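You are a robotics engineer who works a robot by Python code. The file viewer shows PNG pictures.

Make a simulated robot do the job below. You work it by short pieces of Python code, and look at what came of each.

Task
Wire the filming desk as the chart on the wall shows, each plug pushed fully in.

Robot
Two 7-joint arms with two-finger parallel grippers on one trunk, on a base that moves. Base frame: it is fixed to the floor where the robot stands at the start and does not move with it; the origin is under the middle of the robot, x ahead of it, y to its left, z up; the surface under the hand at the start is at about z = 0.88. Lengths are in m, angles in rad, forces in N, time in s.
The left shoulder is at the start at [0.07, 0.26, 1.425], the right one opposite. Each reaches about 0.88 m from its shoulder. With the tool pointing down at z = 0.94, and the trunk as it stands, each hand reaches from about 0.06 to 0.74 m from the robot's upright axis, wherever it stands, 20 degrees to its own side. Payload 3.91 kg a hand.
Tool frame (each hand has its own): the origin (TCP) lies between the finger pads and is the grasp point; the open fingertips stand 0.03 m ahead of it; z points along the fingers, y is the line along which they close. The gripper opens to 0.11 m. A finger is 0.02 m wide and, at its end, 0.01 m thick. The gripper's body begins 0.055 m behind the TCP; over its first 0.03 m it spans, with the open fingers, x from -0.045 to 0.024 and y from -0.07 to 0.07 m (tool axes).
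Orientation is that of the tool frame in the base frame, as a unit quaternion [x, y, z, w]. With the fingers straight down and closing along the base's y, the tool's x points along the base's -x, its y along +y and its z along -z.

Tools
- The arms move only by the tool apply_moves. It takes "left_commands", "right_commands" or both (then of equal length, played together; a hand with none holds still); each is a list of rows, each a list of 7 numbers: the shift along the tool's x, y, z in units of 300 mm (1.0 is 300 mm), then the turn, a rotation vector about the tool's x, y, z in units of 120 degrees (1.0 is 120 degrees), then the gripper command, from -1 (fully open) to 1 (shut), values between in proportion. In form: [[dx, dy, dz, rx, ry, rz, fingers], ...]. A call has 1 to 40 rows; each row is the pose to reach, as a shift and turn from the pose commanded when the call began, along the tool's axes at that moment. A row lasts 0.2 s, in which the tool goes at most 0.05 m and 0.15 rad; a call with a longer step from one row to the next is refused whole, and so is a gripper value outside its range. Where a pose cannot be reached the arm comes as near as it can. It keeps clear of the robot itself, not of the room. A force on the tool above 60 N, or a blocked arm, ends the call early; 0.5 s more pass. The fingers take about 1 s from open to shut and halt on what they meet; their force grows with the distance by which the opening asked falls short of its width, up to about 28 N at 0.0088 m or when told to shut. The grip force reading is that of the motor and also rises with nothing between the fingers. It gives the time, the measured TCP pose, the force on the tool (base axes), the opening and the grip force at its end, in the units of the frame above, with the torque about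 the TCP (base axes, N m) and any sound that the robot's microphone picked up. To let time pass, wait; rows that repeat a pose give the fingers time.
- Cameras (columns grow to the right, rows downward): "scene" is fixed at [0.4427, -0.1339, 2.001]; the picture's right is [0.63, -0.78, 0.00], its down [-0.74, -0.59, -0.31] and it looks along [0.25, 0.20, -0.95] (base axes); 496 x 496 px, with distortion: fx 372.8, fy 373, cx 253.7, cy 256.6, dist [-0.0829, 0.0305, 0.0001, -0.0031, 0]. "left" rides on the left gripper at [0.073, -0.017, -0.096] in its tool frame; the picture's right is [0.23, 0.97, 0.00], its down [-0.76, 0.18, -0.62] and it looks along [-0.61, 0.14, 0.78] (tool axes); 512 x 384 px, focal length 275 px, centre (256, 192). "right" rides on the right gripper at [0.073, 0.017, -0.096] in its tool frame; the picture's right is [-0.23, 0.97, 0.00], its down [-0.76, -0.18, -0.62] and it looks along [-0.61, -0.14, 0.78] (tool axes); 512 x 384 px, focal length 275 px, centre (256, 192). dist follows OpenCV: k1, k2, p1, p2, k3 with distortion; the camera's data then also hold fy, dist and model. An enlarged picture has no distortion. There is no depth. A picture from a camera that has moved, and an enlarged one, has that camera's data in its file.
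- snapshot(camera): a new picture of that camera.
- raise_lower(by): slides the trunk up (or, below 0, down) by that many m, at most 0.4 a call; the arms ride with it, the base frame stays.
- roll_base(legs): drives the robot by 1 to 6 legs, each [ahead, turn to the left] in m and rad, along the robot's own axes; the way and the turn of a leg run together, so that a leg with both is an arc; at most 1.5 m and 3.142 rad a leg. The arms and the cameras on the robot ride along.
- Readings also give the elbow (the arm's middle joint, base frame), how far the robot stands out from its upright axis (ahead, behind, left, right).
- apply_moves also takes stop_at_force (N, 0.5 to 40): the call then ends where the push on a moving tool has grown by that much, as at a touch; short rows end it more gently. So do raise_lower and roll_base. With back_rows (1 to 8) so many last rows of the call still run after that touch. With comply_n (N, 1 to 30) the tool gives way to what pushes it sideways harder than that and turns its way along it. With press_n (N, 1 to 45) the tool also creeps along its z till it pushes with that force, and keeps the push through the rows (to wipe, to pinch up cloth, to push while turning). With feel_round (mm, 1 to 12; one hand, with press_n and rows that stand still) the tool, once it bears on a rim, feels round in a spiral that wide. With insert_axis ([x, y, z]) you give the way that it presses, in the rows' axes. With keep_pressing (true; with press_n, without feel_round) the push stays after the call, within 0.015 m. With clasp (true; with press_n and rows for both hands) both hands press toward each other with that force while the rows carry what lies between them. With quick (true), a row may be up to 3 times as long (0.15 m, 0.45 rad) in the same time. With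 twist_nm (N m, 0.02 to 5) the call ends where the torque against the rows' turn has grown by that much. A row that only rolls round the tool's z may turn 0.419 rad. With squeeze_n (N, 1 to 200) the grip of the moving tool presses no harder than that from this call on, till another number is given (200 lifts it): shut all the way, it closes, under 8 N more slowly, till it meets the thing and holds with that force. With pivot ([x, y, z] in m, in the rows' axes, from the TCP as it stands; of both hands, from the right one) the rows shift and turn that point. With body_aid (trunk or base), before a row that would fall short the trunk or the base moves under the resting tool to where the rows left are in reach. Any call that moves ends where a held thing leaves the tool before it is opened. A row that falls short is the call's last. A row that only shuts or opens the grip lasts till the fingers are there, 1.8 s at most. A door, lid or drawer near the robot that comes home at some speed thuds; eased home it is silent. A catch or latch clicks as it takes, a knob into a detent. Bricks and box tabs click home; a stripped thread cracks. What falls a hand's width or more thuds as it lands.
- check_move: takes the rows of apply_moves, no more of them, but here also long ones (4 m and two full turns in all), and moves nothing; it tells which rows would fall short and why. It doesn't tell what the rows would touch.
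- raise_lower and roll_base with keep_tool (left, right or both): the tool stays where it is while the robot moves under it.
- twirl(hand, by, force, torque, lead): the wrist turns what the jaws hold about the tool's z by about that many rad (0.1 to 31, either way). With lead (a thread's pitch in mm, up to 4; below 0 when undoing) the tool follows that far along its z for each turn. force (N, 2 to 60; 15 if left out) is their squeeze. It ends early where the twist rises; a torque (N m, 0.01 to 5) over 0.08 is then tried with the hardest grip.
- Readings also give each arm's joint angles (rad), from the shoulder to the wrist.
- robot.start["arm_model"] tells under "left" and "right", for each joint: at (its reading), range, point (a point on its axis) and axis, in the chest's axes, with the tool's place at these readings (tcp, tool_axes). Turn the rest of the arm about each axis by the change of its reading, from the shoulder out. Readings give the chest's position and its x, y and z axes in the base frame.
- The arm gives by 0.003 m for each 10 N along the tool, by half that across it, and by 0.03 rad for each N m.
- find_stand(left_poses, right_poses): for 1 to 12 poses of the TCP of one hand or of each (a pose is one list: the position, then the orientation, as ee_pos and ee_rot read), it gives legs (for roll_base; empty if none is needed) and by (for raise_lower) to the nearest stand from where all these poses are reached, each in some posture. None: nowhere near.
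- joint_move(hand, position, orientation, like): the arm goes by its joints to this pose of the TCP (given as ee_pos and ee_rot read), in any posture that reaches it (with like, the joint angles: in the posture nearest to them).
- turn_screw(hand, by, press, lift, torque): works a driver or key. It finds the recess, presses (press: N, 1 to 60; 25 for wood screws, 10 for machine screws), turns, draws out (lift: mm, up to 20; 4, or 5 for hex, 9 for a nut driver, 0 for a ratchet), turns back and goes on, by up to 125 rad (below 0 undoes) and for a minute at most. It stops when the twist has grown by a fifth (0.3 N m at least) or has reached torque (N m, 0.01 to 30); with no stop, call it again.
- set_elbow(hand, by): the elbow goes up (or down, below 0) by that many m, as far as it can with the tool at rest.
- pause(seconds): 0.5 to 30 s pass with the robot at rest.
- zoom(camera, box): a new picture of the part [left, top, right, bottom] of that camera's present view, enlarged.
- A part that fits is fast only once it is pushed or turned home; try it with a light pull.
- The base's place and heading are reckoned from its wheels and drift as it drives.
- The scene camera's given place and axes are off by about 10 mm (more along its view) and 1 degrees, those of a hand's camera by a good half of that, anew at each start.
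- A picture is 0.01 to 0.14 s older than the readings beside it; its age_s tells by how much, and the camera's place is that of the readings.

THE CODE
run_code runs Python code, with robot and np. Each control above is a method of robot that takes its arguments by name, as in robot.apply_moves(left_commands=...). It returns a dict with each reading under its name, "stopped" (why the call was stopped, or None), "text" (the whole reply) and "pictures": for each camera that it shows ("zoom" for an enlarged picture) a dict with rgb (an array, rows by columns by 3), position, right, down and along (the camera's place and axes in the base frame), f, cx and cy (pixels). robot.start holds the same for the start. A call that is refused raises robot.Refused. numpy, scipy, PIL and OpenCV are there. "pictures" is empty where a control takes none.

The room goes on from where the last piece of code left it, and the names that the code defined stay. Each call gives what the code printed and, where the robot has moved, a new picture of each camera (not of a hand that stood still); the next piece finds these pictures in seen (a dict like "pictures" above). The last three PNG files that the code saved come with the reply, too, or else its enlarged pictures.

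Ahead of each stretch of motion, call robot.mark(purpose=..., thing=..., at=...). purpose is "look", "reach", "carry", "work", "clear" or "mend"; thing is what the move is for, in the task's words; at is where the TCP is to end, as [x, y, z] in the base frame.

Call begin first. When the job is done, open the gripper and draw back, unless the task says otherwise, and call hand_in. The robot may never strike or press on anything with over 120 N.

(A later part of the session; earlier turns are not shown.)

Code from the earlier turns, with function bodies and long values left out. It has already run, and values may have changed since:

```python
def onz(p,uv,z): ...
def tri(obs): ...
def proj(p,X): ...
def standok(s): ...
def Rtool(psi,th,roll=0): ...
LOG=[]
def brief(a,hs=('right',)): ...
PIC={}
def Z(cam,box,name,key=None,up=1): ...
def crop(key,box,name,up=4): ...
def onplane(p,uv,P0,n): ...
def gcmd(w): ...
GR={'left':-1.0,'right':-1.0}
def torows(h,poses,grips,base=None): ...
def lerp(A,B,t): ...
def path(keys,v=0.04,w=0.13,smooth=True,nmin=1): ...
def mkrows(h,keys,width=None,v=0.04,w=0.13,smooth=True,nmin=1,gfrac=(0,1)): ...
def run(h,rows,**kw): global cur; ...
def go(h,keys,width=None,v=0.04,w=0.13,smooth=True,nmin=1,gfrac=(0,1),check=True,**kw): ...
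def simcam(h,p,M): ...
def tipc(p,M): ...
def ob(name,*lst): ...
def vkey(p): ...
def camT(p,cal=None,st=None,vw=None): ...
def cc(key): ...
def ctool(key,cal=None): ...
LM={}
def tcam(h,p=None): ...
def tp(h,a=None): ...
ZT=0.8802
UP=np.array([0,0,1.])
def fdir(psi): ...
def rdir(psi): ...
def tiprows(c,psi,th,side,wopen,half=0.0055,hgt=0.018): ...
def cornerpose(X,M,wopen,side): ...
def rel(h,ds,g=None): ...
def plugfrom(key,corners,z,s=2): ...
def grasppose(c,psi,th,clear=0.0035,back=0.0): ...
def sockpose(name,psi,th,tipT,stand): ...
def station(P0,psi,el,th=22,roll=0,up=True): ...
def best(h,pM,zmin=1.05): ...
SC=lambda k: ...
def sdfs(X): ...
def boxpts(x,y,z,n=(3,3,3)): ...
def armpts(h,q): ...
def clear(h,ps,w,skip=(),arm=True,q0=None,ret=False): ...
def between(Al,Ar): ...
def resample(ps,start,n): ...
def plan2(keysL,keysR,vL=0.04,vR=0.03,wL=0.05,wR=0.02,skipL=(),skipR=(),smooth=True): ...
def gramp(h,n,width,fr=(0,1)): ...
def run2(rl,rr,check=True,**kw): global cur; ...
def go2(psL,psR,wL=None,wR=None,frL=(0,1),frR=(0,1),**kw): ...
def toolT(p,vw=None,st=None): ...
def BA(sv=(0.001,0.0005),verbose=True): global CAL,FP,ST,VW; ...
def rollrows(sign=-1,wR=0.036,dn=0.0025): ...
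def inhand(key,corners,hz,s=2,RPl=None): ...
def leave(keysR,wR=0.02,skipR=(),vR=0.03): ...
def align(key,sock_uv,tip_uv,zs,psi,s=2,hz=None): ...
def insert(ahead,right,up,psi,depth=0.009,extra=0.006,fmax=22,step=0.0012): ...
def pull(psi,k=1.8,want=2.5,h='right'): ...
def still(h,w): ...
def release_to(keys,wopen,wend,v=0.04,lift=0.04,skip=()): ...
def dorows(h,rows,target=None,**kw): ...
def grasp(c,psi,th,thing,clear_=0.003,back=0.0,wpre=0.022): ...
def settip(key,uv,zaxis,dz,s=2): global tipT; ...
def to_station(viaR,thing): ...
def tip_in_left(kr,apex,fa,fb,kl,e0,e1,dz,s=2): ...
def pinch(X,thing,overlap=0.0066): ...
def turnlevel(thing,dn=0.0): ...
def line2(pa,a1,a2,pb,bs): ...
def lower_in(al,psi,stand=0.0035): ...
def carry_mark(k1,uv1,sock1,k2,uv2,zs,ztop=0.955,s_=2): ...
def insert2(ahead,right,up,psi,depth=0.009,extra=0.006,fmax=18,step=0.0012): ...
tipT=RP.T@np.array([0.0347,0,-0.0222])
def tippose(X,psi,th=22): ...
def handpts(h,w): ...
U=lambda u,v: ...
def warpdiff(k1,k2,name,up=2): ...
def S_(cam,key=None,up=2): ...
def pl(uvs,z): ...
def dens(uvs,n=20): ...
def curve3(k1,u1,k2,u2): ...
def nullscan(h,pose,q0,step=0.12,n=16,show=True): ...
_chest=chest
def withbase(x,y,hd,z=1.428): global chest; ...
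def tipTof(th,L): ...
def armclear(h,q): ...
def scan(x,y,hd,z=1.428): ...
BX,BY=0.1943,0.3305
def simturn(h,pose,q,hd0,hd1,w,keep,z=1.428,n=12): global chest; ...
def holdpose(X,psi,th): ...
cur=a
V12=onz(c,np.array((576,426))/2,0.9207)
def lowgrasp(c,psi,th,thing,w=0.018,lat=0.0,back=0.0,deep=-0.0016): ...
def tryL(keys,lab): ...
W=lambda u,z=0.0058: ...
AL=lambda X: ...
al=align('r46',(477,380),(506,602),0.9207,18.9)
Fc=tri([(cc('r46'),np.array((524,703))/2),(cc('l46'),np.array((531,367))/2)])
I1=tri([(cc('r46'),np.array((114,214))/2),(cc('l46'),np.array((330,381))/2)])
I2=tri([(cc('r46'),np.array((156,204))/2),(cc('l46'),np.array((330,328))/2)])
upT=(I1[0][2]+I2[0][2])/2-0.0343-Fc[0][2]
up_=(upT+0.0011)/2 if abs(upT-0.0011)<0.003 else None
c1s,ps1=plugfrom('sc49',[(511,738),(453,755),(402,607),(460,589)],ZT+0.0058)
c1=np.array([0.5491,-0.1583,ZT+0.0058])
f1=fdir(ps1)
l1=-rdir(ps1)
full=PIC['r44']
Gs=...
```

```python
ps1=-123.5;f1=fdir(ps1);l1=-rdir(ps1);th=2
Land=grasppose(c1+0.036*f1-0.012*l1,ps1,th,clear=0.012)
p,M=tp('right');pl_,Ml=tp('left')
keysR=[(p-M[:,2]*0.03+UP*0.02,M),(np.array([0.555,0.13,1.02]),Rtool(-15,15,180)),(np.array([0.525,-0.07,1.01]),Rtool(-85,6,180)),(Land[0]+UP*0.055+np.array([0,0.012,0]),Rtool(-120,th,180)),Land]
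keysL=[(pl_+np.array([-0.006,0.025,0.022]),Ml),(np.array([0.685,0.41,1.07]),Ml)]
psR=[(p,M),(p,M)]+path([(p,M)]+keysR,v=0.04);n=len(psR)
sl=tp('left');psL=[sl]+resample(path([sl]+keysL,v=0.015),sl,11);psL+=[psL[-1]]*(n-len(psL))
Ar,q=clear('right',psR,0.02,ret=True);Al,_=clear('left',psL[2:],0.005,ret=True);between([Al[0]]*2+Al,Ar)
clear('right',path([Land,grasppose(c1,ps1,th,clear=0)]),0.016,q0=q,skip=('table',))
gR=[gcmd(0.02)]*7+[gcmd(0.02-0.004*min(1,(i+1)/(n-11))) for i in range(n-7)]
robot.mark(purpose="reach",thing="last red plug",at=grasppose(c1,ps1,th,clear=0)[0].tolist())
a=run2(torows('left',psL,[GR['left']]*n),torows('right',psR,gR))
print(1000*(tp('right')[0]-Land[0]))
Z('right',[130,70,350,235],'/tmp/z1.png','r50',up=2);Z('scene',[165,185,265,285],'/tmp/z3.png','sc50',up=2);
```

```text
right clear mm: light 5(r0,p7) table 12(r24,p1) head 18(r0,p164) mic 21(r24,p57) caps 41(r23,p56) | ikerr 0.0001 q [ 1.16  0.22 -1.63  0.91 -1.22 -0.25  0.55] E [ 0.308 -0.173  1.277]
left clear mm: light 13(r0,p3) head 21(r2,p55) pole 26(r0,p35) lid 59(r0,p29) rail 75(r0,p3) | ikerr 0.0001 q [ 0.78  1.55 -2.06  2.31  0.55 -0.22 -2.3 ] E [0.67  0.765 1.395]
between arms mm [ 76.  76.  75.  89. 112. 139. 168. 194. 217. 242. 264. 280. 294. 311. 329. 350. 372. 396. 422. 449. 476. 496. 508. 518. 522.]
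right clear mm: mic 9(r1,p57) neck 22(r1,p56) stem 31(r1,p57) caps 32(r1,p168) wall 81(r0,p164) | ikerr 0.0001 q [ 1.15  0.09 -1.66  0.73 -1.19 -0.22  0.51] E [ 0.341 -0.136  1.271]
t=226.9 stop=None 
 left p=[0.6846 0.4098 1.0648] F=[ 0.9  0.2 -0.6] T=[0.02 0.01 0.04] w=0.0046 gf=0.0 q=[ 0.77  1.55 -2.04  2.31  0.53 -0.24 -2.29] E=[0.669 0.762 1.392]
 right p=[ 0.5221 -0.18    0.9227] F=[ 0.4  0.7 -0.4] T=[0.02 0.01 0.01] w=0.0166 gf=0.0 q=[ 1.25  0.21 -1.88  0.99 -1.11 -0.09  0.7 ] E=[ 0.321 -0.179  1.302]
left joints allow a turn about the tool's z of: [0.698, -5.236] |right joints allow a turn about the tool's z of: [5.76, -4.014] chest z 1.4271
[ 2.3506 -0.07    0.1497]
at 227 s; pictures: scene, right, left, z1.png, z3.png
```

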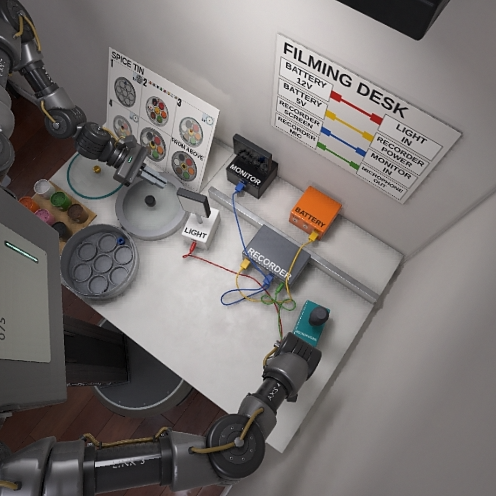

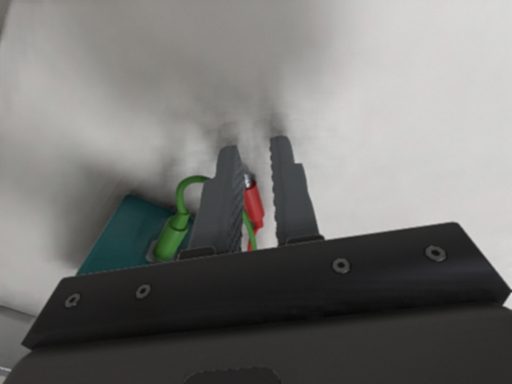

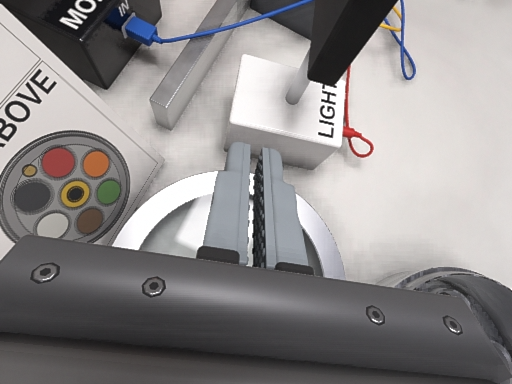

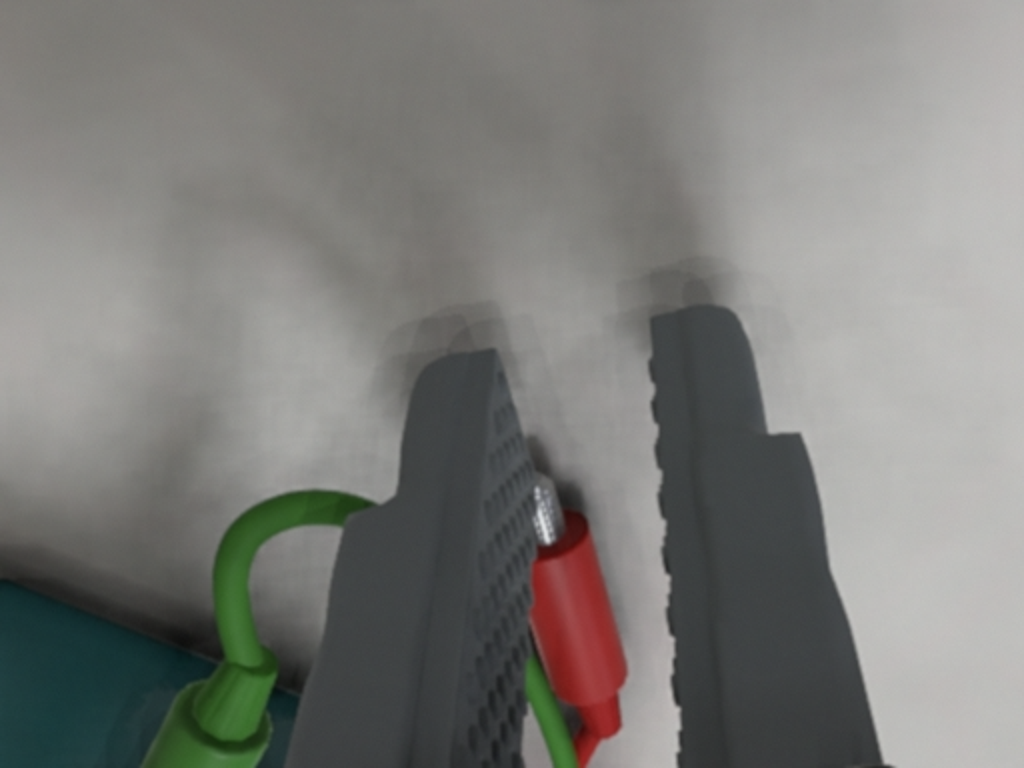

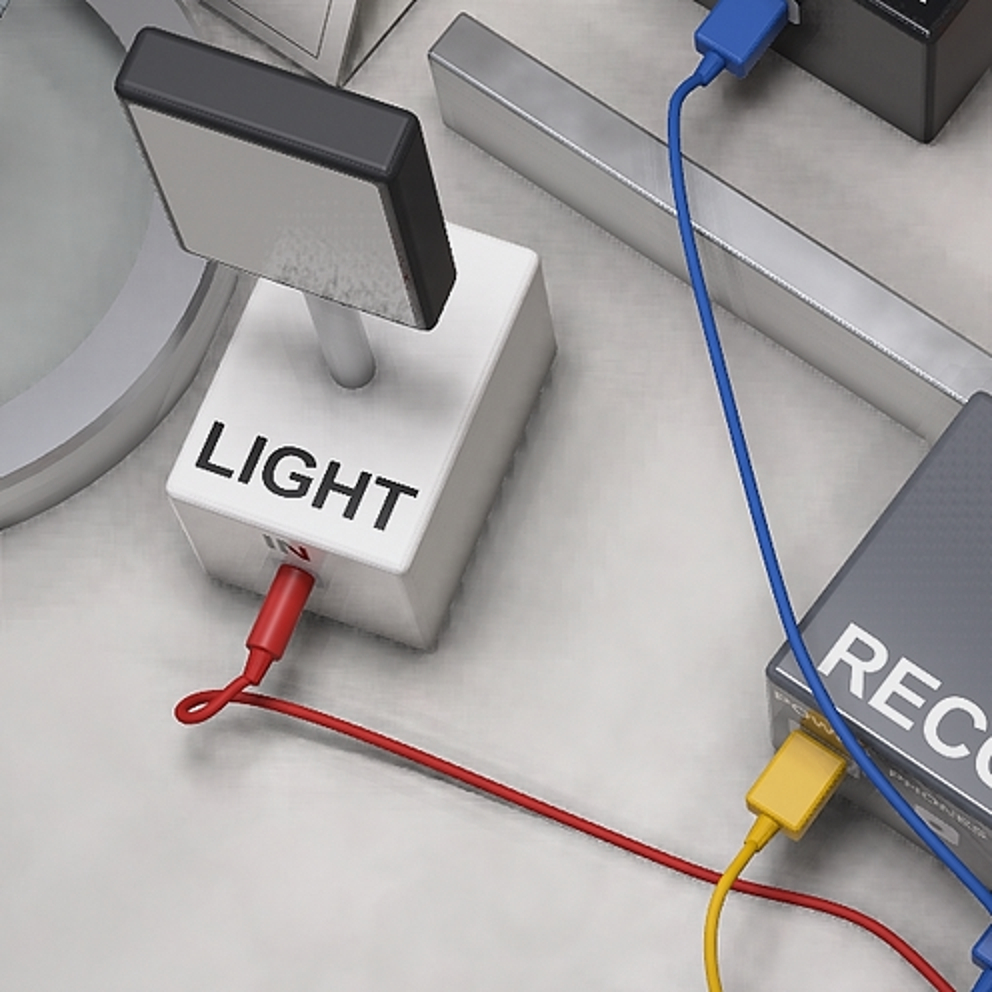

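```python
c=cc('r50');W=lambda u,z=0.0058:onz(c,np.array(u)/2,ZT+z)
tipw=W((536,472));fr_=W((584,519));rr_=W((627,675));rl_=W((563,700));print(tipw,(rr_+rl_)/2,'heading',np.degrees(np.arctan2(*(fr_-rr_)[1::-1])))
AL=lambda X:np.round(1000*np.array([(X-c1)@f1,(X-c1)@l1,X[2]-ZT]),1)
print('tip',AL(tipw),'rear',AL((rr_+rl_)/2),'hand',AL(tp('right')[0]+0.03*tp('right')[1][:,2]))
PIC['r45f']=dict(PIC['r45'],f=275.,cx=256.,cy=192.);PIC['r43f']=dict(PIC['r43'],f=275.,cx=256.,cy=192.)
D2=lambda L:[(2*a_,2*b_) for a_,b_ in L]
for k,L in(('r45f',[(201,228),(199,212),(192,190),(180,162),(160,130),(130,98),(114,87),(100,85),(89,95),(88,115)]),('r43f',[(212,212),(202,196),(190,182),(160,155),(120,132),(80,115),(40,107),(22,110),(17,122),(30,145)])):
    X=curve3('r50',[(565,765),(548,715),(531,665),(365,511),(320,505),(270,520),(235,570)],k,D2(L));print([AL(x) for x in X])
```

```text
[ 0.537  -0.1774  0.886 ] [ 0.5591 -0.1449  0.886 ] heading -123.23399905685827
tip [22.6  0.4  5.8] rear [-16.7   1.    5.8] hand [ 34.7 -10.   12.5]
(565, 765) [ 0.5284 -0.1786  0.9456] res 0.0000 [275. 212.]
(548, 715) [ 0.5955 -0.122   0.8483] res 0.0000 [402. 453.]
(531, 665) [ 0.5369 -0.1763  0.9233] res 0.0000 [311. 250.]
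(365, 511) [ 0.5421 -0.1975  0.91  ] res 0.0000 [254. 192.]
(320, 505) [ 0.5424 -0.2027  0.9138] res 0.0001 [225. 174.]
(270, 520) [ 0.5461 -0.2061  0.9162] res 0.0001 [197. 173.]
(235, 570) [ 0.5534 -0.2052  0.9173] res 0.0000 [178. 200.]
[array([28.4, -6. , 65.4]), array([-55.9,  18.7, -31.9]), array([21.7, -0.2, 43.1]), array([36.6, 15.8, 29.8]), array([40.7, 19. , 33.6]), array([41.5, 23.9, 36. ]), array([36.7, 29.5, 37.1])]
(565, 765) [ 0.5821 -0.1295  0.8757] res 0.0000 [392. 378.]
(548, 715) [ 0.5213 -0.1872  0.9506] res 0.0001 [ 35. 246.]
(531, 665) [ 0.5215 -0.1892  0.9458] res 0.0000 [ 42. 225.]
(365, 511) [ 0.5652 -0.1858  0.8745] res 0.0000 [224. 257.]
(320, 505) [ 0.5992 -0.1779  0.8297] res 0.0001 [276. 285.]
(270, 520) [ 0.5457 -0.2062  0.9166] res 0.0001 [ 41. 227.]
(235, 570) [ 0.5537 -0.2051  0.917 ] res 0.0000 [ 46. 265.]
[array([-42.3,  11.6,  -4.5]), array([39.4, -7.2, 70.4]), array([41. , -6. , 65.6]), array([14. , 28.6, -5.7]), array([-11.3,  52.6, -50.5]), array([41.8, 23.6, 36.4]), array([36.5, 29.6, 36.8])]
at 227 s; pictures: none, as the robot has not moved
```

```python
M2=Rtool(ps1,th,180)
ps=[grasppose(c1+a_*1e-3*f1+l_*1e-3*l1,ps1,th,clear=z_*1e-3) for a_,l_,z_ in[(35,-9,7),(35,-7,3.5),(33,-4.2,2),(29,-2.2,1.6),(24,-1.0,1.4),(16,-0.6,1.2),(8,-0.2,1.0),(2.5,0.3,0.8),(0,0.5,0.7)]]
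a=dorows('right',torows('right',ps,[GR['right']]*len(ps)),ps[-1],stop_at_force=5)
Z('right',[130,70,350,235],'/tmp/z1.png','r51',up=2);
```

```text
t=229.5 stop=None 
 right p=[ 0.5497 -0.1579  0.9124] F=[-0.7  0.5 -0.9] T=[ 0.01 -0.02  0.  ] w=0.0166 gf=0.1 q=[ 1.22  0.09 -1.89  0.83 -1.1  -0.06  0.67] E=[ 0.348 -0.146  1.289]
right joints allow a turn about the tool's z of: [5.411, -4.014]
 err mm [-0.6406 -0.888   0.1473] rot [ 0.0003 -0.0019  0.0036]
at 229 s; pictures: scene, right, z1.png
```

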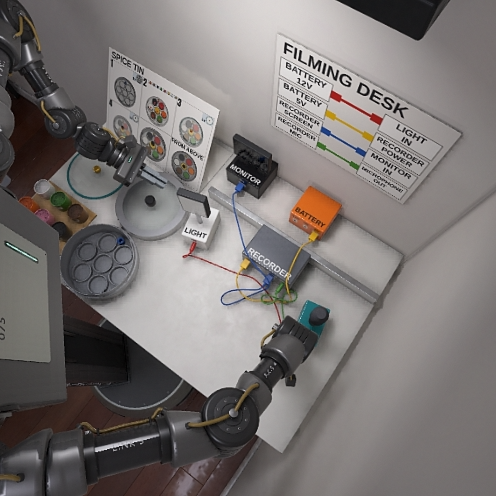

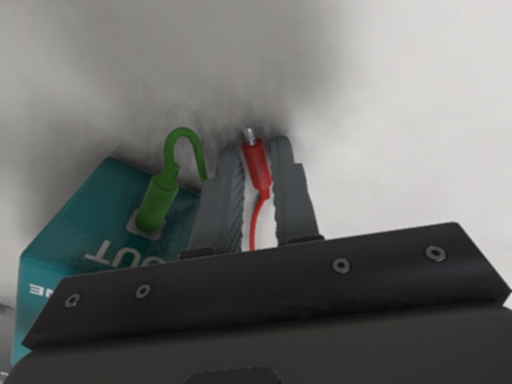

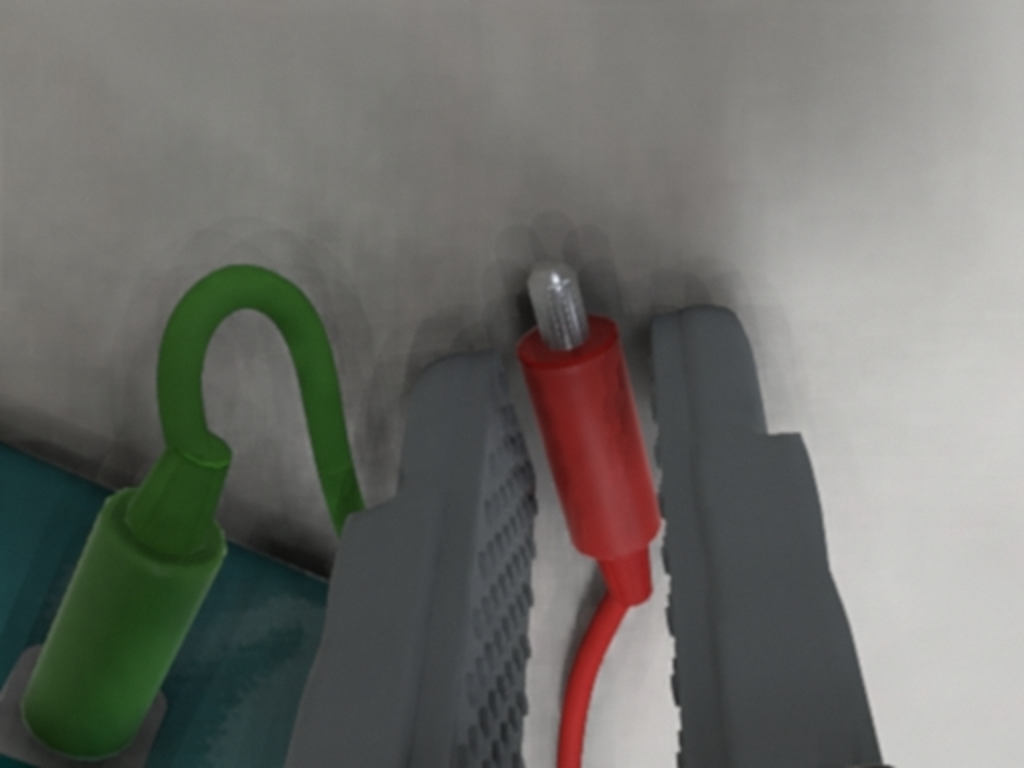

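```python
c1,ps1b=plugfrom('r51',[(517,352),(618,325),(660,525),(577,548)],ZT+0.0058)
p,M=tcam('right',PIC['r51']);ft=p+0.03*M[:,2];da=(c1-ft)@f1;dl=(c1-ft)@l1;print('plug centre from finger centre: ahead %.4f lateral %.4f'%(da,dl),'tip z',ft[2]-ZT)
d=(da-0.001)*f1+dl*l1-0.0007*UP
a=run('right',rel('right',[d])+rel('right',[d],g=1.0))
Z('right',[190,80,340,193],'/tmp/z1.png','r52',up=2);
```

```text
centre [ 0.5503 -0.1578  0.886 ] len 0.02804875749270332 wid 0.011854607853878003 psi -123.3633812541807
plug centre from finger centre: ahead -0.0026 lateral 0.0001 tip z 0.0004913999161534344
t=230.4 stop=None 
 right p=[ 0.5524 -0.1532  0.9105] F=[-0.5 -0.3 -0.1] T=[-0.01  0.01  0.  ] w=0.0106 gf=27.6 q=[ 1.22  0.08 -1.92  0.81 -1.08 -0.04  0.68] E=[ 0.353 -0.139  1.29 ]
right joints allow a turn about the tool's z of: [5.411, -4.014]
at 230 s; pictures: scene, right, z1.png
```

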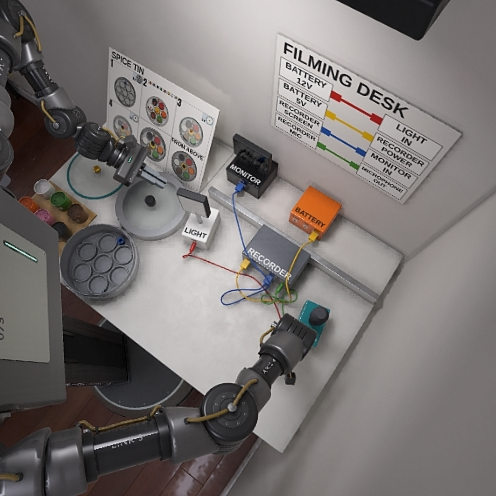

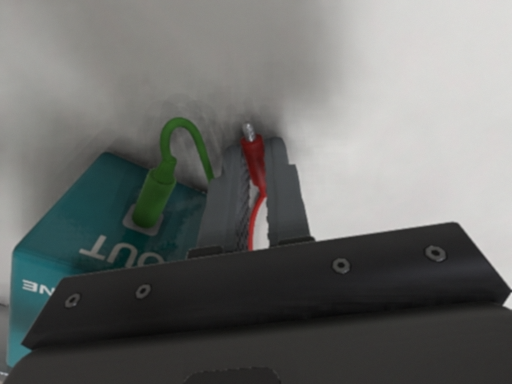

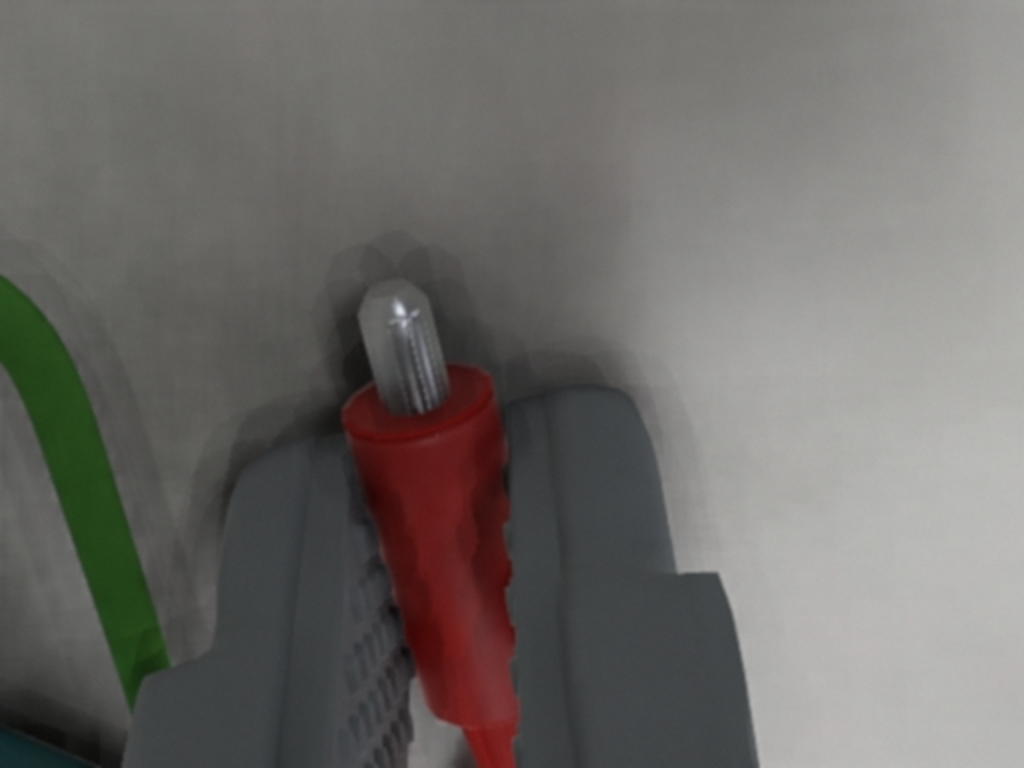

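```python
settip('r52',(391,279),ZT+0.0058,0.0)
p,M=tp('right');A0=np.array([0.595,0.235,0.915])
keys=[(np.array([0.525,-0.155,0.92]),Rtool(-120,2,180)),(np.array([0.44,-0.155,0.93]),Rtool(-115,2,180)),(np.array([0.36,-0.115,0.97]),Rtool(-118,2,180)),(np.array([0.39,-0.07,1.1]),Rtool(-100,2,180)),(np.array([0.52,-0.02,1.21]),Rtool(-55,2,180)),(np.array([0.64,0.02,1.21]),Rtool(-20,2,180))]
ps=path([(p,M)]+keys,v=0.035)
print([round(float(np.linalg.norm(pp+MM@tipT-0.046*(MM@Rtool(0,2,180).T@[1,0,0])-A0)),3) for pp,MM in ps])
Ar,q=clear('right',ps,0.0106,ret=True);between(still('left',0.005),Ar)
print(robot.check_move(right_commands=torows('right',ps,[1.0]*len(ps)))['text'])
hd0=np.degrees(cur['robot x, y, heading'][2]);HD2=10
Ar,q,pe=simturn('right',keys[-1],q,hd0,HD2,0.0106,True)
Al,ql,pl2=simturn('left',tp('left'),np.array(cur['left_joint angles']),hd0,HD2,0.005,False);between(Al,Ar)
withbase(BX,BY,HD2)
LM['12V']=np.array([0.888,0.0565,0.9207])
V=sockpose('12V',3.8,2,tipT,0.045);V=(V[0]+UP*0.055,V[1])
ps2=path([pe,(V[0]+np.array([-0.04,0,0.08]),V[1]),V]);_,q=clear('right',ps2,0.0106,q0=q,ret=True)
K1=sockpose('12V',3.8,2,tipT,0.005)
_,q=clear('right',path([V,(K1[0]+UP*0.035,K1[1]),K1,sockpose('12V',3.8,2,tipT,-0.01)],v=0.01,smooth=False),0.0106,q0=q,ret=True)
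chest=_chest
print(onz(cc('s_scene'),np.array((10,180))/2,0.0),onz(cc('s_scene'),np.array((10,180))/2,0.8))
```

```text
tip in plug frame [ 0.0247 -0.0004 -0.0244] tilt 1.9656787983548267
[0.375, 0.381, 0.389, 0.396, 0.397, 0.399, 0.396, 0.389, 0.384, 0.383, 0.379, 0.373, 0.369, 0.366, 0.366, 0.368, 0.367, 0.359, 0.352, 0.347, 0.343, 0.342]
right clear mm: table 5(r0,p31) wall 12(r7,p173) mic 14(r0,p57) neck 37(r0,p56) stem 46(r0,p57) | ikerr 0.0001 q [ 1.81 -0.17 -1.83  1.23 -1.34  0.29 -0.51] E [ 0.415 -0.073  1.509]
left clear mm: head 66(r0,p35) pole 104(r0,p35) light 115(r0,p31) lid 119(r0,p3) board 133(r0,p57) | ikerr 0.0000 q [ 0.77  1.54 -2.04  2.31  0.54 -0.24 -2.29] E [0.673 0.763 1.393]
between arms mm [493. 507. 519. 530. 533. 536. 528. 512. 497. 485. 470. 454. 441. 427. 416. 408. 399. 388. 377. 369. 360. 356.]
every row is in reach
right keep {'wall': 49, 'caps': 166, 'head': 204, 'neck': 211} e 0.0001 [ 2.    1.08 -1.95  2.34 -1.45  0.11  0.18] E [ 0.55  -0.197  1.502] p [0.64 0.02 1.21]
left ride {'head': 66, 'jars': 79, 'pole': 104, 'light': 115} e 0.0000 [ 0.77  1.55 -2.04  2.31  0.53 -0.23 -2.29] E [0.166 0.973 1.394] p [0.447 0.758 1.065]
between arms mm [356. 390. 421. 452. 482. 512. 541. 570. 595. 603. 610. 616.]
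right clear mm: rec 15(r8,p3) rail 40(r8,p31) wall 54(r0,p173) bat 61(r8,p35) back 78(r8,p164) | ikerr 0.0000 q [ 1.49  0.68 -2.07  1.34 -0.99  0.03 -0.77] E [ 0.65  -0.073  1.387]
right clear mm: bat 4(r10,p55) rec 14(r0,p3) rail 19(r8,p17) back 23(r10,p164) table 35(r8,p1) | ikerr 0.0000 q [ 1.35  0.46 -2.13  0.83 -0.9   0.24 -0.94] E [0.667 0.002 1.335]
[0.8189 2.2978 0.    ] [0.6683 1.3237 0.8   ]
at 230 s; pictures: scene
```

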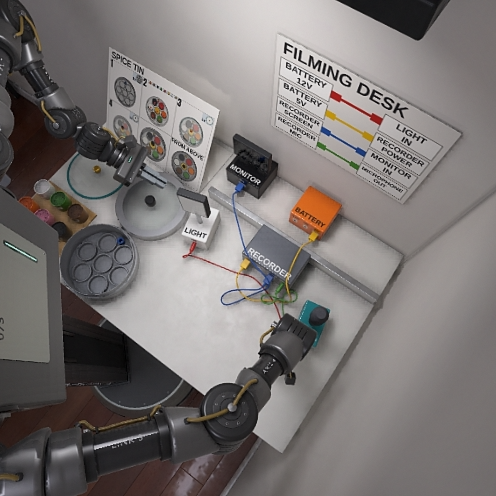

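```python
keys=[(np.array([0.525,-0.155,0.925]),Rtool(-120,5,180)),(np.array([0.445,-0.155,0.937]),Rtool(-115,17,180)),(np.array([0.37,-0.118,0.975]),Rtool(-120,22,180)),(np.array([0.40,-0.08,1.1]),Rtool(-102,18,180)),(np.array([0.52,-0.03,1.21]),Rtool(-55,8,180)),(np.array([0.66,0.02,1.21]),Rtool(-15,2,180))]
ps=path([(p,M)]+keys,v=0.032)
print([round(float(np.linalg.norm(pp+MM@tipT-0.046*(MM@Rtool(0,2,180).T@[1,0,0])-A0)),3) for pp,MM in ps])
Ar,q=clear('right',ps,0.0106,ret=True)
wallmin=min((sdfs(X)['wall']-r).min() for X,r in Ar);HD2=8
Ar,q,pe=simturn('right',keys[-1],q,hd0,HD2,0.0106,True)
Al,ql,pl2=simturn('left',tp('left'),np.array(cur['left_joint angles']),hd0,HD2,0.005,True);between(Al,Ar)
if wallmin>0.02:
    robot.mark(purpose="carry",thing="red plug to BATTERY 12V",at=sockpose('12V',3.8,2,tipT,0.005)[0].tolist())
    a=dorows('right',torows('right',ps,[1.0]*len(ps)),keys[-1])
    Z('scene',[165,195,345,375],'/tmp/z3.png','sc52',up=2);Z('right',[190,80,340,193],'/tmp/z1.png','r53',up=2);
```

```text
[0.375, 0.381, 0.391, 0.401, 0.403, 0.404, 0.406, 0.399, 0.393, 0.39, 0.389, 0.384, 0.379, 0.375, 0.373, 0.373, 0.374, 0.374, 0.366, 0.359, 0.353, 0.348, 0.346, 0.345]
right clear mm: table 7(r0,p31) mic 15(r0,p57) neck 34(r0,p56) caps 42(r0,p168) stem 43(r0,p57) | ikerr 0.0001 q [ 1.87 -0.24 -1.99  1.14 -1.21  0.44 -0.6 ] E [ 0.423 -0.047  1.524]
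right keep {'wall': 57, 'caps': 167, 'head': 200, 'neck': 212} e 0.0000 [ 2.01  1.   -2.    2.23 -1.39  0.12  0.02] E [ 0.552 -0.188  1.513] p [0.66 0.02 1.21]
left keep {'head': 66, 'pole': 104, 'light': 115, 'lid': 119} e 0.0000 [ 1.23  0.54 -1.82  1.79 -0.28 -0.1  -1.96] E [0.518 0.809 1.307] p [0.685 0.409 1.065]
between arms mm [356. 356. 356. 356. 356. 356. 356. 356. 356. 356. 356. 356.]
t=235.7 stop=None 
 right p=[0.6599 0.0203 1.2103] F=[-0.2  0.5 -0.4] T=[ 0.01  0.02 -0.03] w=0.0106 gf=27.7 q=[ 1.95 -0.25 -2.13  1.23 -1.04  0.52 -0.48] E=[ 0.418 -0.04   1.547]
right joints allow a turn about the tool's z of: [3.665, -1.745]
 err mm [-1.1839 -0.4323  0.5897] rot [-0.0012 -0.0043  0.0021]
at 236 s; pictures: scene, right, z3.png, z1.png
```

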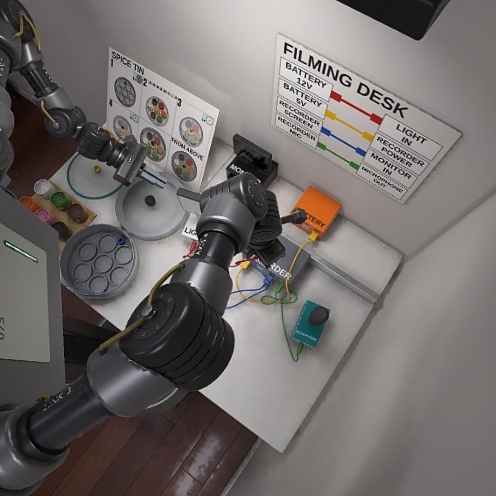

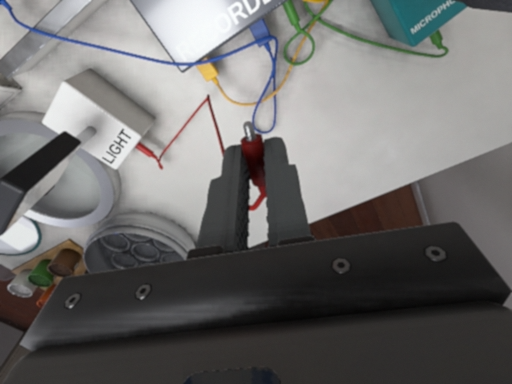

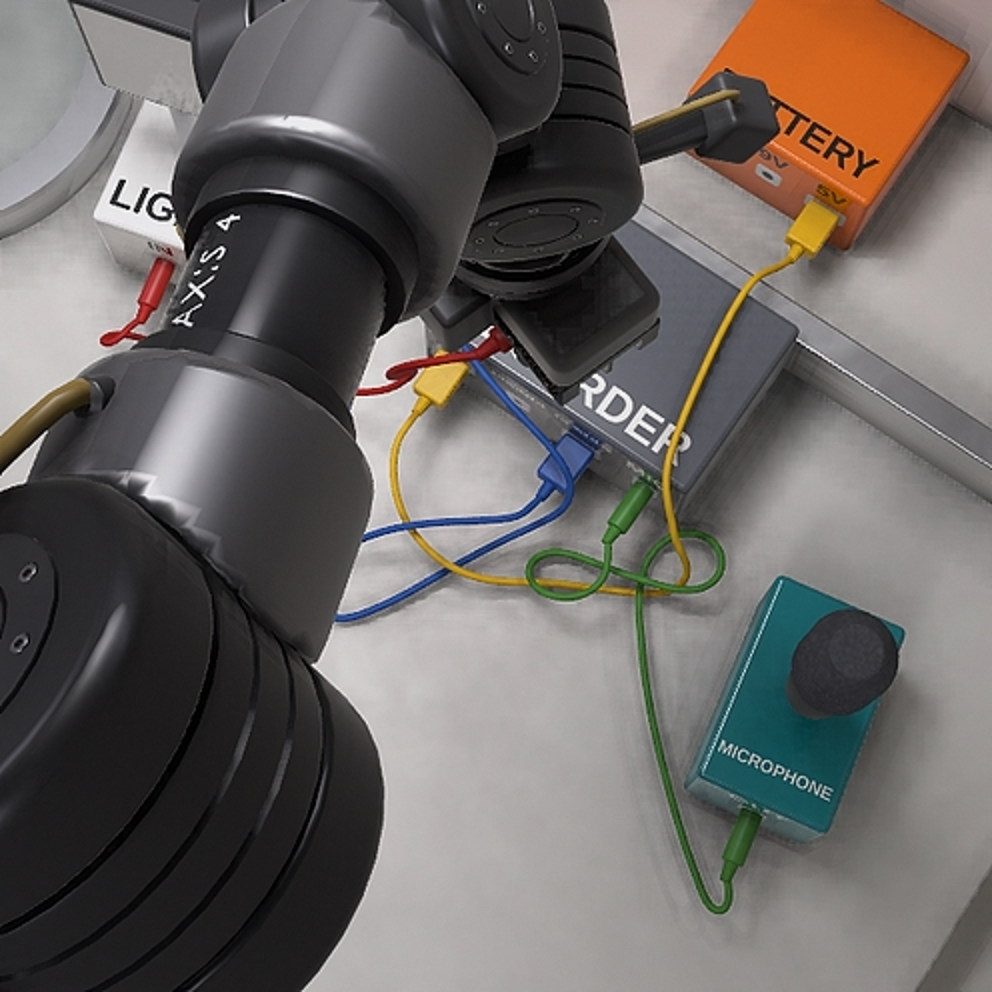

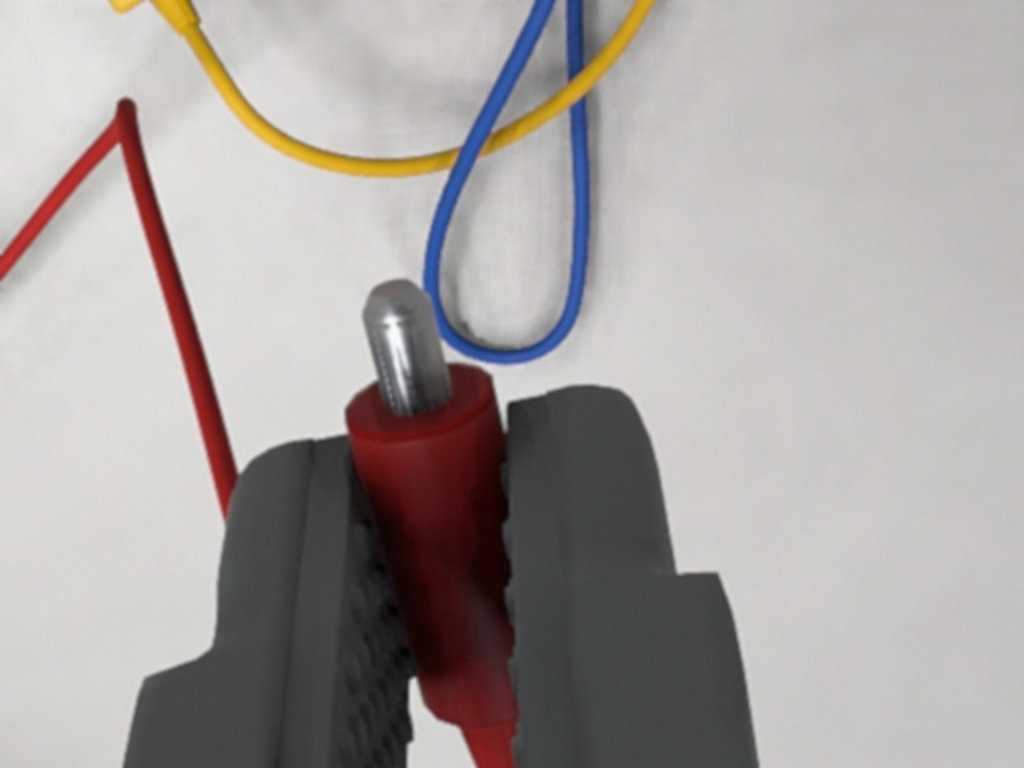

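```python
a=robot.roll_base(legs=[[0,float(np.radians(HD2-hd0))]],keep_tool='both');cur=a;LOG.append(a);brief(a,('left','right'));print(a['robot x, y, heading'],a['chest position'])
V=sockpose('12V',3.8,2,tipT,0.05);V=(V[0]+UP*0.058,V[1])
rows,ps=mkrows('right',[(V[0]+np.array([-0.03,0,0.09]),V[1]),V]);clear('right',ps,0.0106)
if not a['stopped']:
    a=dorows('right',rows,V)
    Z('right',[150,0,350,150],'/tmp/z1.png','r54',up=2);
```

```text
t=243.2 stop=None 
 left p=[0.6847 0.4121 1.0652] F=[ 0.2  0.9 -0.3] T=[-0.01 -0.03 -0.01] w=0.0046 gf=0.0 q=[ 1.23  0.54 -1.83  1.78 -0.27 -0.09 -1.97] E=[0.516 0.813 1.309]
 right p=[0.6605 0.0213 1.2098] F=[ 0.4 -0.6 -0.3] T=[-0.01  0.01 -0.01] w=0.0106 gf=28.0 q=[ 2.19  0.94 -2.29  2.24 -1.21  0.12  0.03] E=[ 0.553 -0.175  1.555]
[0.1955, 0.3321, 0.143] [0.195, 0.331, 1.4296]
right clear mm: rec 18(r7,p1) rail 43(r7,p31) bat 67(r7,p35) wall 78(r0,p173) back 83(r7,p164) | ikerr 0.0000 q [ 1.6   0.58 -2.34  1.37 -0.81  0.13 -0.65] E [ 0.654 -0.056  1.418]
t=245.3 stop=None 
 right p=[0.8122 0.0544 1.0023] F=[ 0.1  0.9 -0.3] T=[0.01 0.   0.01] w=0.0106 gf=28.3 q=[ 1.53  0.63 -2.15  1.36 -0.94  0.07 -0.72] E=[ 0.648 -0.07   1.397]
right joints allow a turn about the tool's z of: [4.014, -2.443]
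 err mm [-1.4172  2.7726 -0.7185] rot [ 0.0033  0.0028 -0.0004]
at 245 s; pictures: scene, right, z1.png
```

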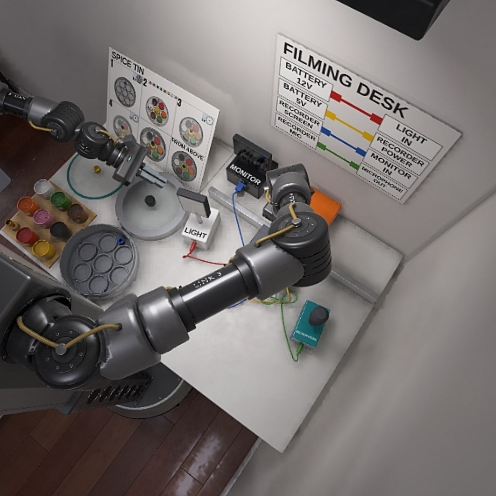

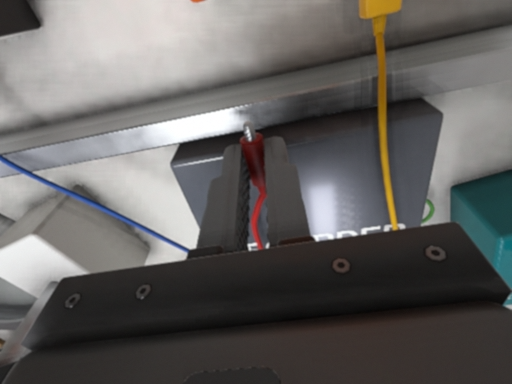

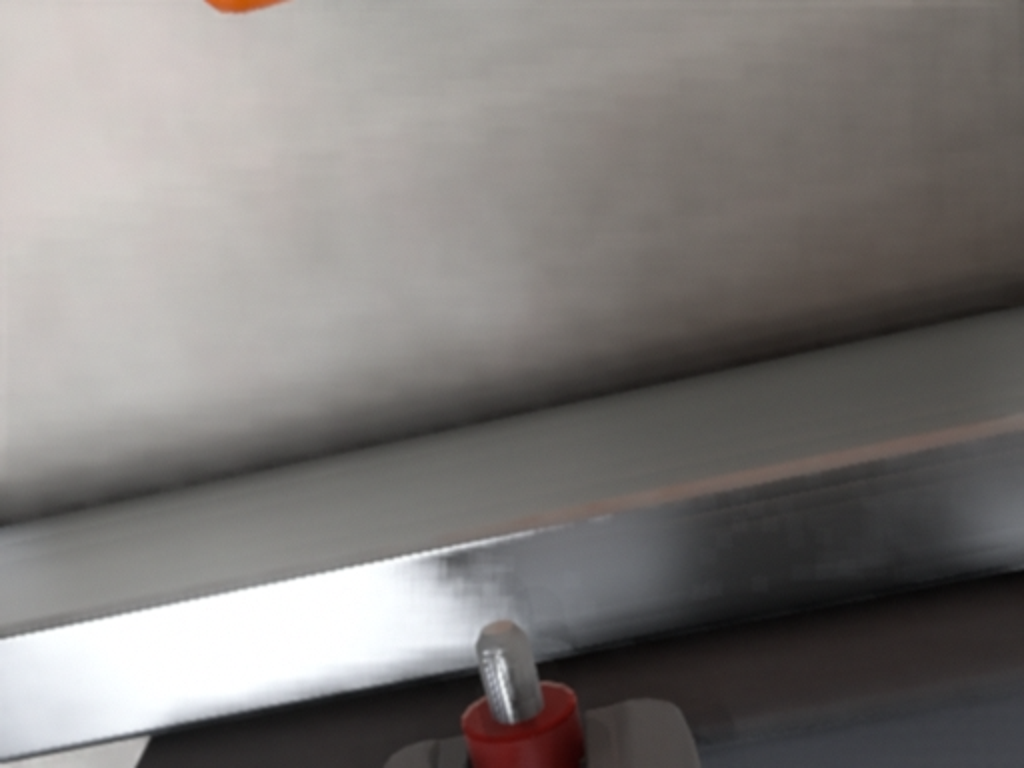

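```python
Xa=onz(cc('r54'),np.array((228,12))/2,0.953);Xb=onz(cc('bat9'),np.array((487,596))/2,0.953);print(Xa,Xb,V12)
c=cc('r54');r_=[onz(c,np.array(u)/2,ZT) for u in((0,527),(1020,307))];print('rail foot',r_)
if np.linalg.norm(Xa-Xb)<0.006:
    LM['12V']=V12+(Xa-Xb)*0.7;LM['12V'][2]=0.9207
    K1=sockpose('12V',3.8,2,tipT,0.008);K1=(K1[0]+UP*0.022,K1[1]);p,M=tp('right')
    rows,ps=mkrows('right',[(K1[0]+np.array([-0.008,0,0.028]),K1[1]),K1],v=0.02);clear('right',ps,0.0106)
    a=dorows('right',rows,K1)
    Z('right',[160,10,340,145],'/tmp/z1.png','r55',up=2);
```

```text
[0.8868 0.0731 0.953 ] [0.8873 0.0778 0.953 ] [0.8872 0.0571 0.9207]
rail foot [array([0.824 , 0.1446, 0.8802]), array([ 0.8325, -0.018 ,  0.8802])]
right clear mm: rec 16(r0,p31) rail 17(r4,p3) bat 23(r4,p55) back 42(r4,p164) table 57(r4,p1) | ikerr 0.0000 q [ 1.43  0.49 -2.19  1.02 -0.88  0.21 -0.85] E [ 0.66  -0.023  1.364]
t=246.7 stop=None 
 right p=[0.8537 0.0513 0.9681] F=[-0.9  0.6 -0.4] T=[ 0.04  0.06 -0.01] w=0.0106 gf=27.9 q=[ 1.44  0.51 -2.18  1.03 -0.89  0.2  -0.85] E=[ 0.66  -0.026  1.365]
right joints allow a turn about the tool's z of: [4.538, -2.269]
 err mm [-0.317  -1.5697  0.9936] rot [-0.003   0.0013 -0.0006]
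at 247 s; pictures: scene, right, z1.png
```

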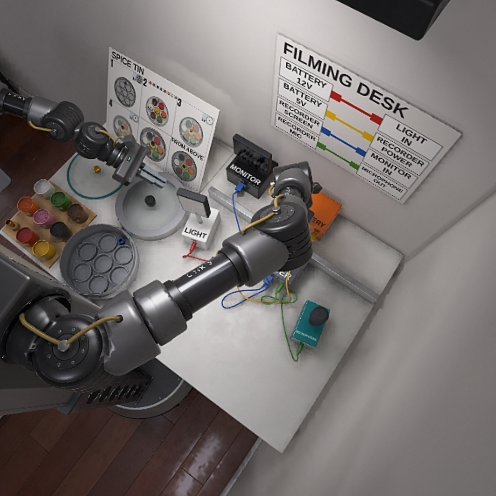

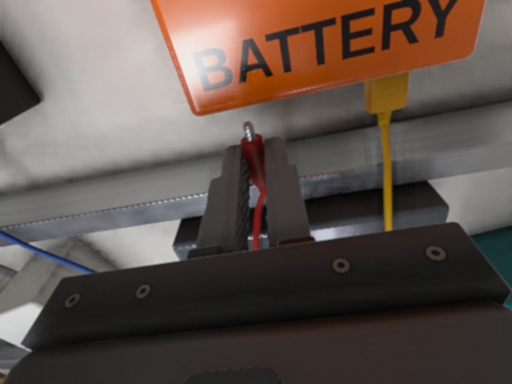

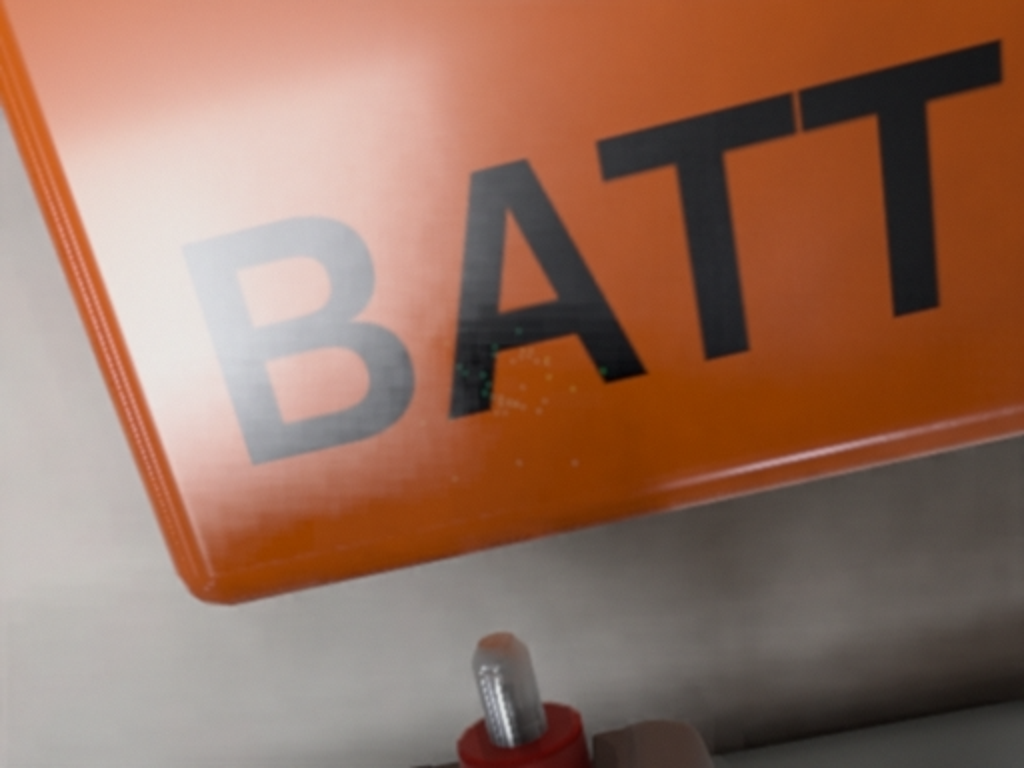

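```python
def sock12(key,uvs):
    c=cc(key);X=[onz(c,np.array(u)/2,0.955) for u in uvs]
    S=[x+a_*fdir(3.7)+r_*rdir(3.7) for x,(a_,r_) in zip(X,((-0.0119,0.0120),(-0.0122,-0.0033),(-0.0118,-0.0174)))]
    print(np.round(S,4));S=np.mean(S,0);S[2]=0.9207;return S,proj(c,S)*2
S12,uv=sock12('r55',[(253,465),(449,419),(649,375)])
c=cc('r55');print('heading',np.degrees(np.arctan2(*(onz(c,np.array((253,465))/2,0.955)-onz(c,np.array((939,306))/2,0.955))[1::-1]))-90)
al=align('r55',uv,(497,632),0.9207,3.8)
a=lower_in(al,3.8,stand=0.004)
Z('right',[160,30,340,165],'/tmp/z1.png','r56',up=2);
```

```text
[[0.8877 0.0528 0.955 ]
 [0.8874 0.053  0.955 ]
 [0.8877 0.0523 0.955 ]]
heading 3.7127097186108386
socket [0.8876 0.0527 0.9207] tip [0.8785 0.051  0.9436] model tip [0.8786 0.0511 0.9436] | ahead 0.0092 right -0.0011 up(cam) -0.0229 up(avg) -0.0230
 axis [ 0.9376  0.0605 -0.3425] roll -0.0027653739180173815
t=248.4 stop=None 
 right p=[0.8602 0.0497 0.9461] F=[ 2.  -0.8  0.4] T=[-0.03 -0.03 -0.01] w=0.0106 gf=27.7 q=[ 1.38  0.46 -2.19  0.92 -0.86  0.23 -0.88] E=[ 0.66  -0.011  1.348]
right joints allow a turn about the tool's z of: [6.283, -2.269]
at 248 s; pictures: scene, right, z1.png
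```

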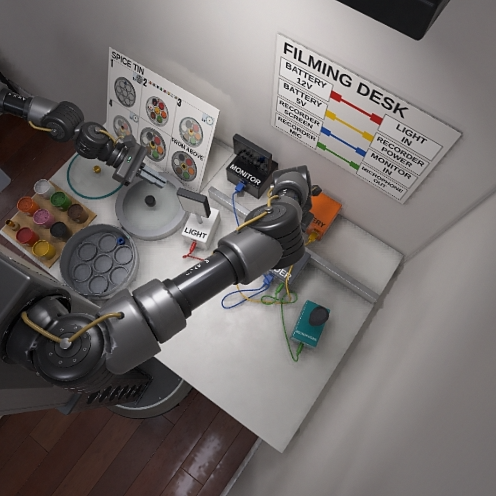

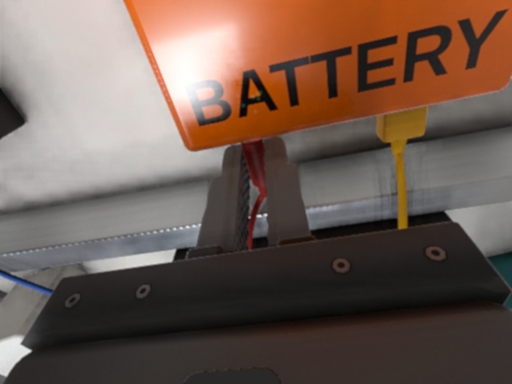

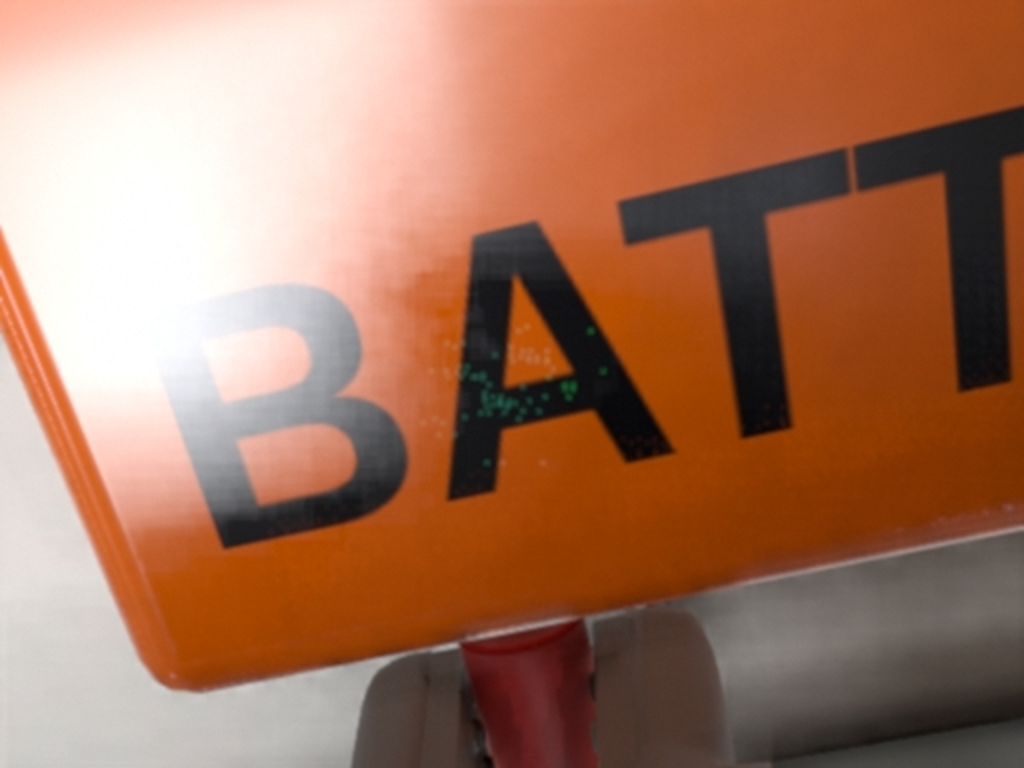

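```python
S12,uv=sock12('r56',[(223,549),(448,501),(675,453)])
al=align('r56',uv,(497,632-20*1024/180),0.9207,3.8)
for k,u in(('bat9',[(375,546),(259,296),(236,254)]),('r55',[(253,465),(649,375),(939,306)]),('r56',[(223,549),(675,453),(1011,381)])):
    X=[onz(cc(k),np.array(v)/2,0.955) for v in u];print(k,np.linalg.norm(X[0]-X[1]),np.linalg.norm(X[0]-X[2]),cc(k)['position'])
Z('right',[190,80,340,193],'/tmp/z1.png','r57',up=2);
```

```text
[[0.8879 0.0532 0.955 ]
 [0.8876 0.0534 0.955 ]
 [0.888  0.053  0.955 ]]
socket [0.8878 0.0532 0.9207] tip [0.8843 0.0515 0.9206] model tip [0.8844 0.0516 0.9206] | ahead 0.0036 right -0.0014 up(cam) 0.0001 up(avg) -0.0002
 axis [ 0.9381  0.0624 -0.3406] roll -0.002122288825290169
bat9 0.029436775993338254 0.034188844307736554 [0.7193 0.0819 1.1899]
r55 0.029853417949802074 0.05046705460026214 [0.9316 0.0378 1.0731]
r56 0.02960909704827125 0.05014910981761303 [0.9372 0.0383 1.0501]
at 249 s; pictures: z1.png
```

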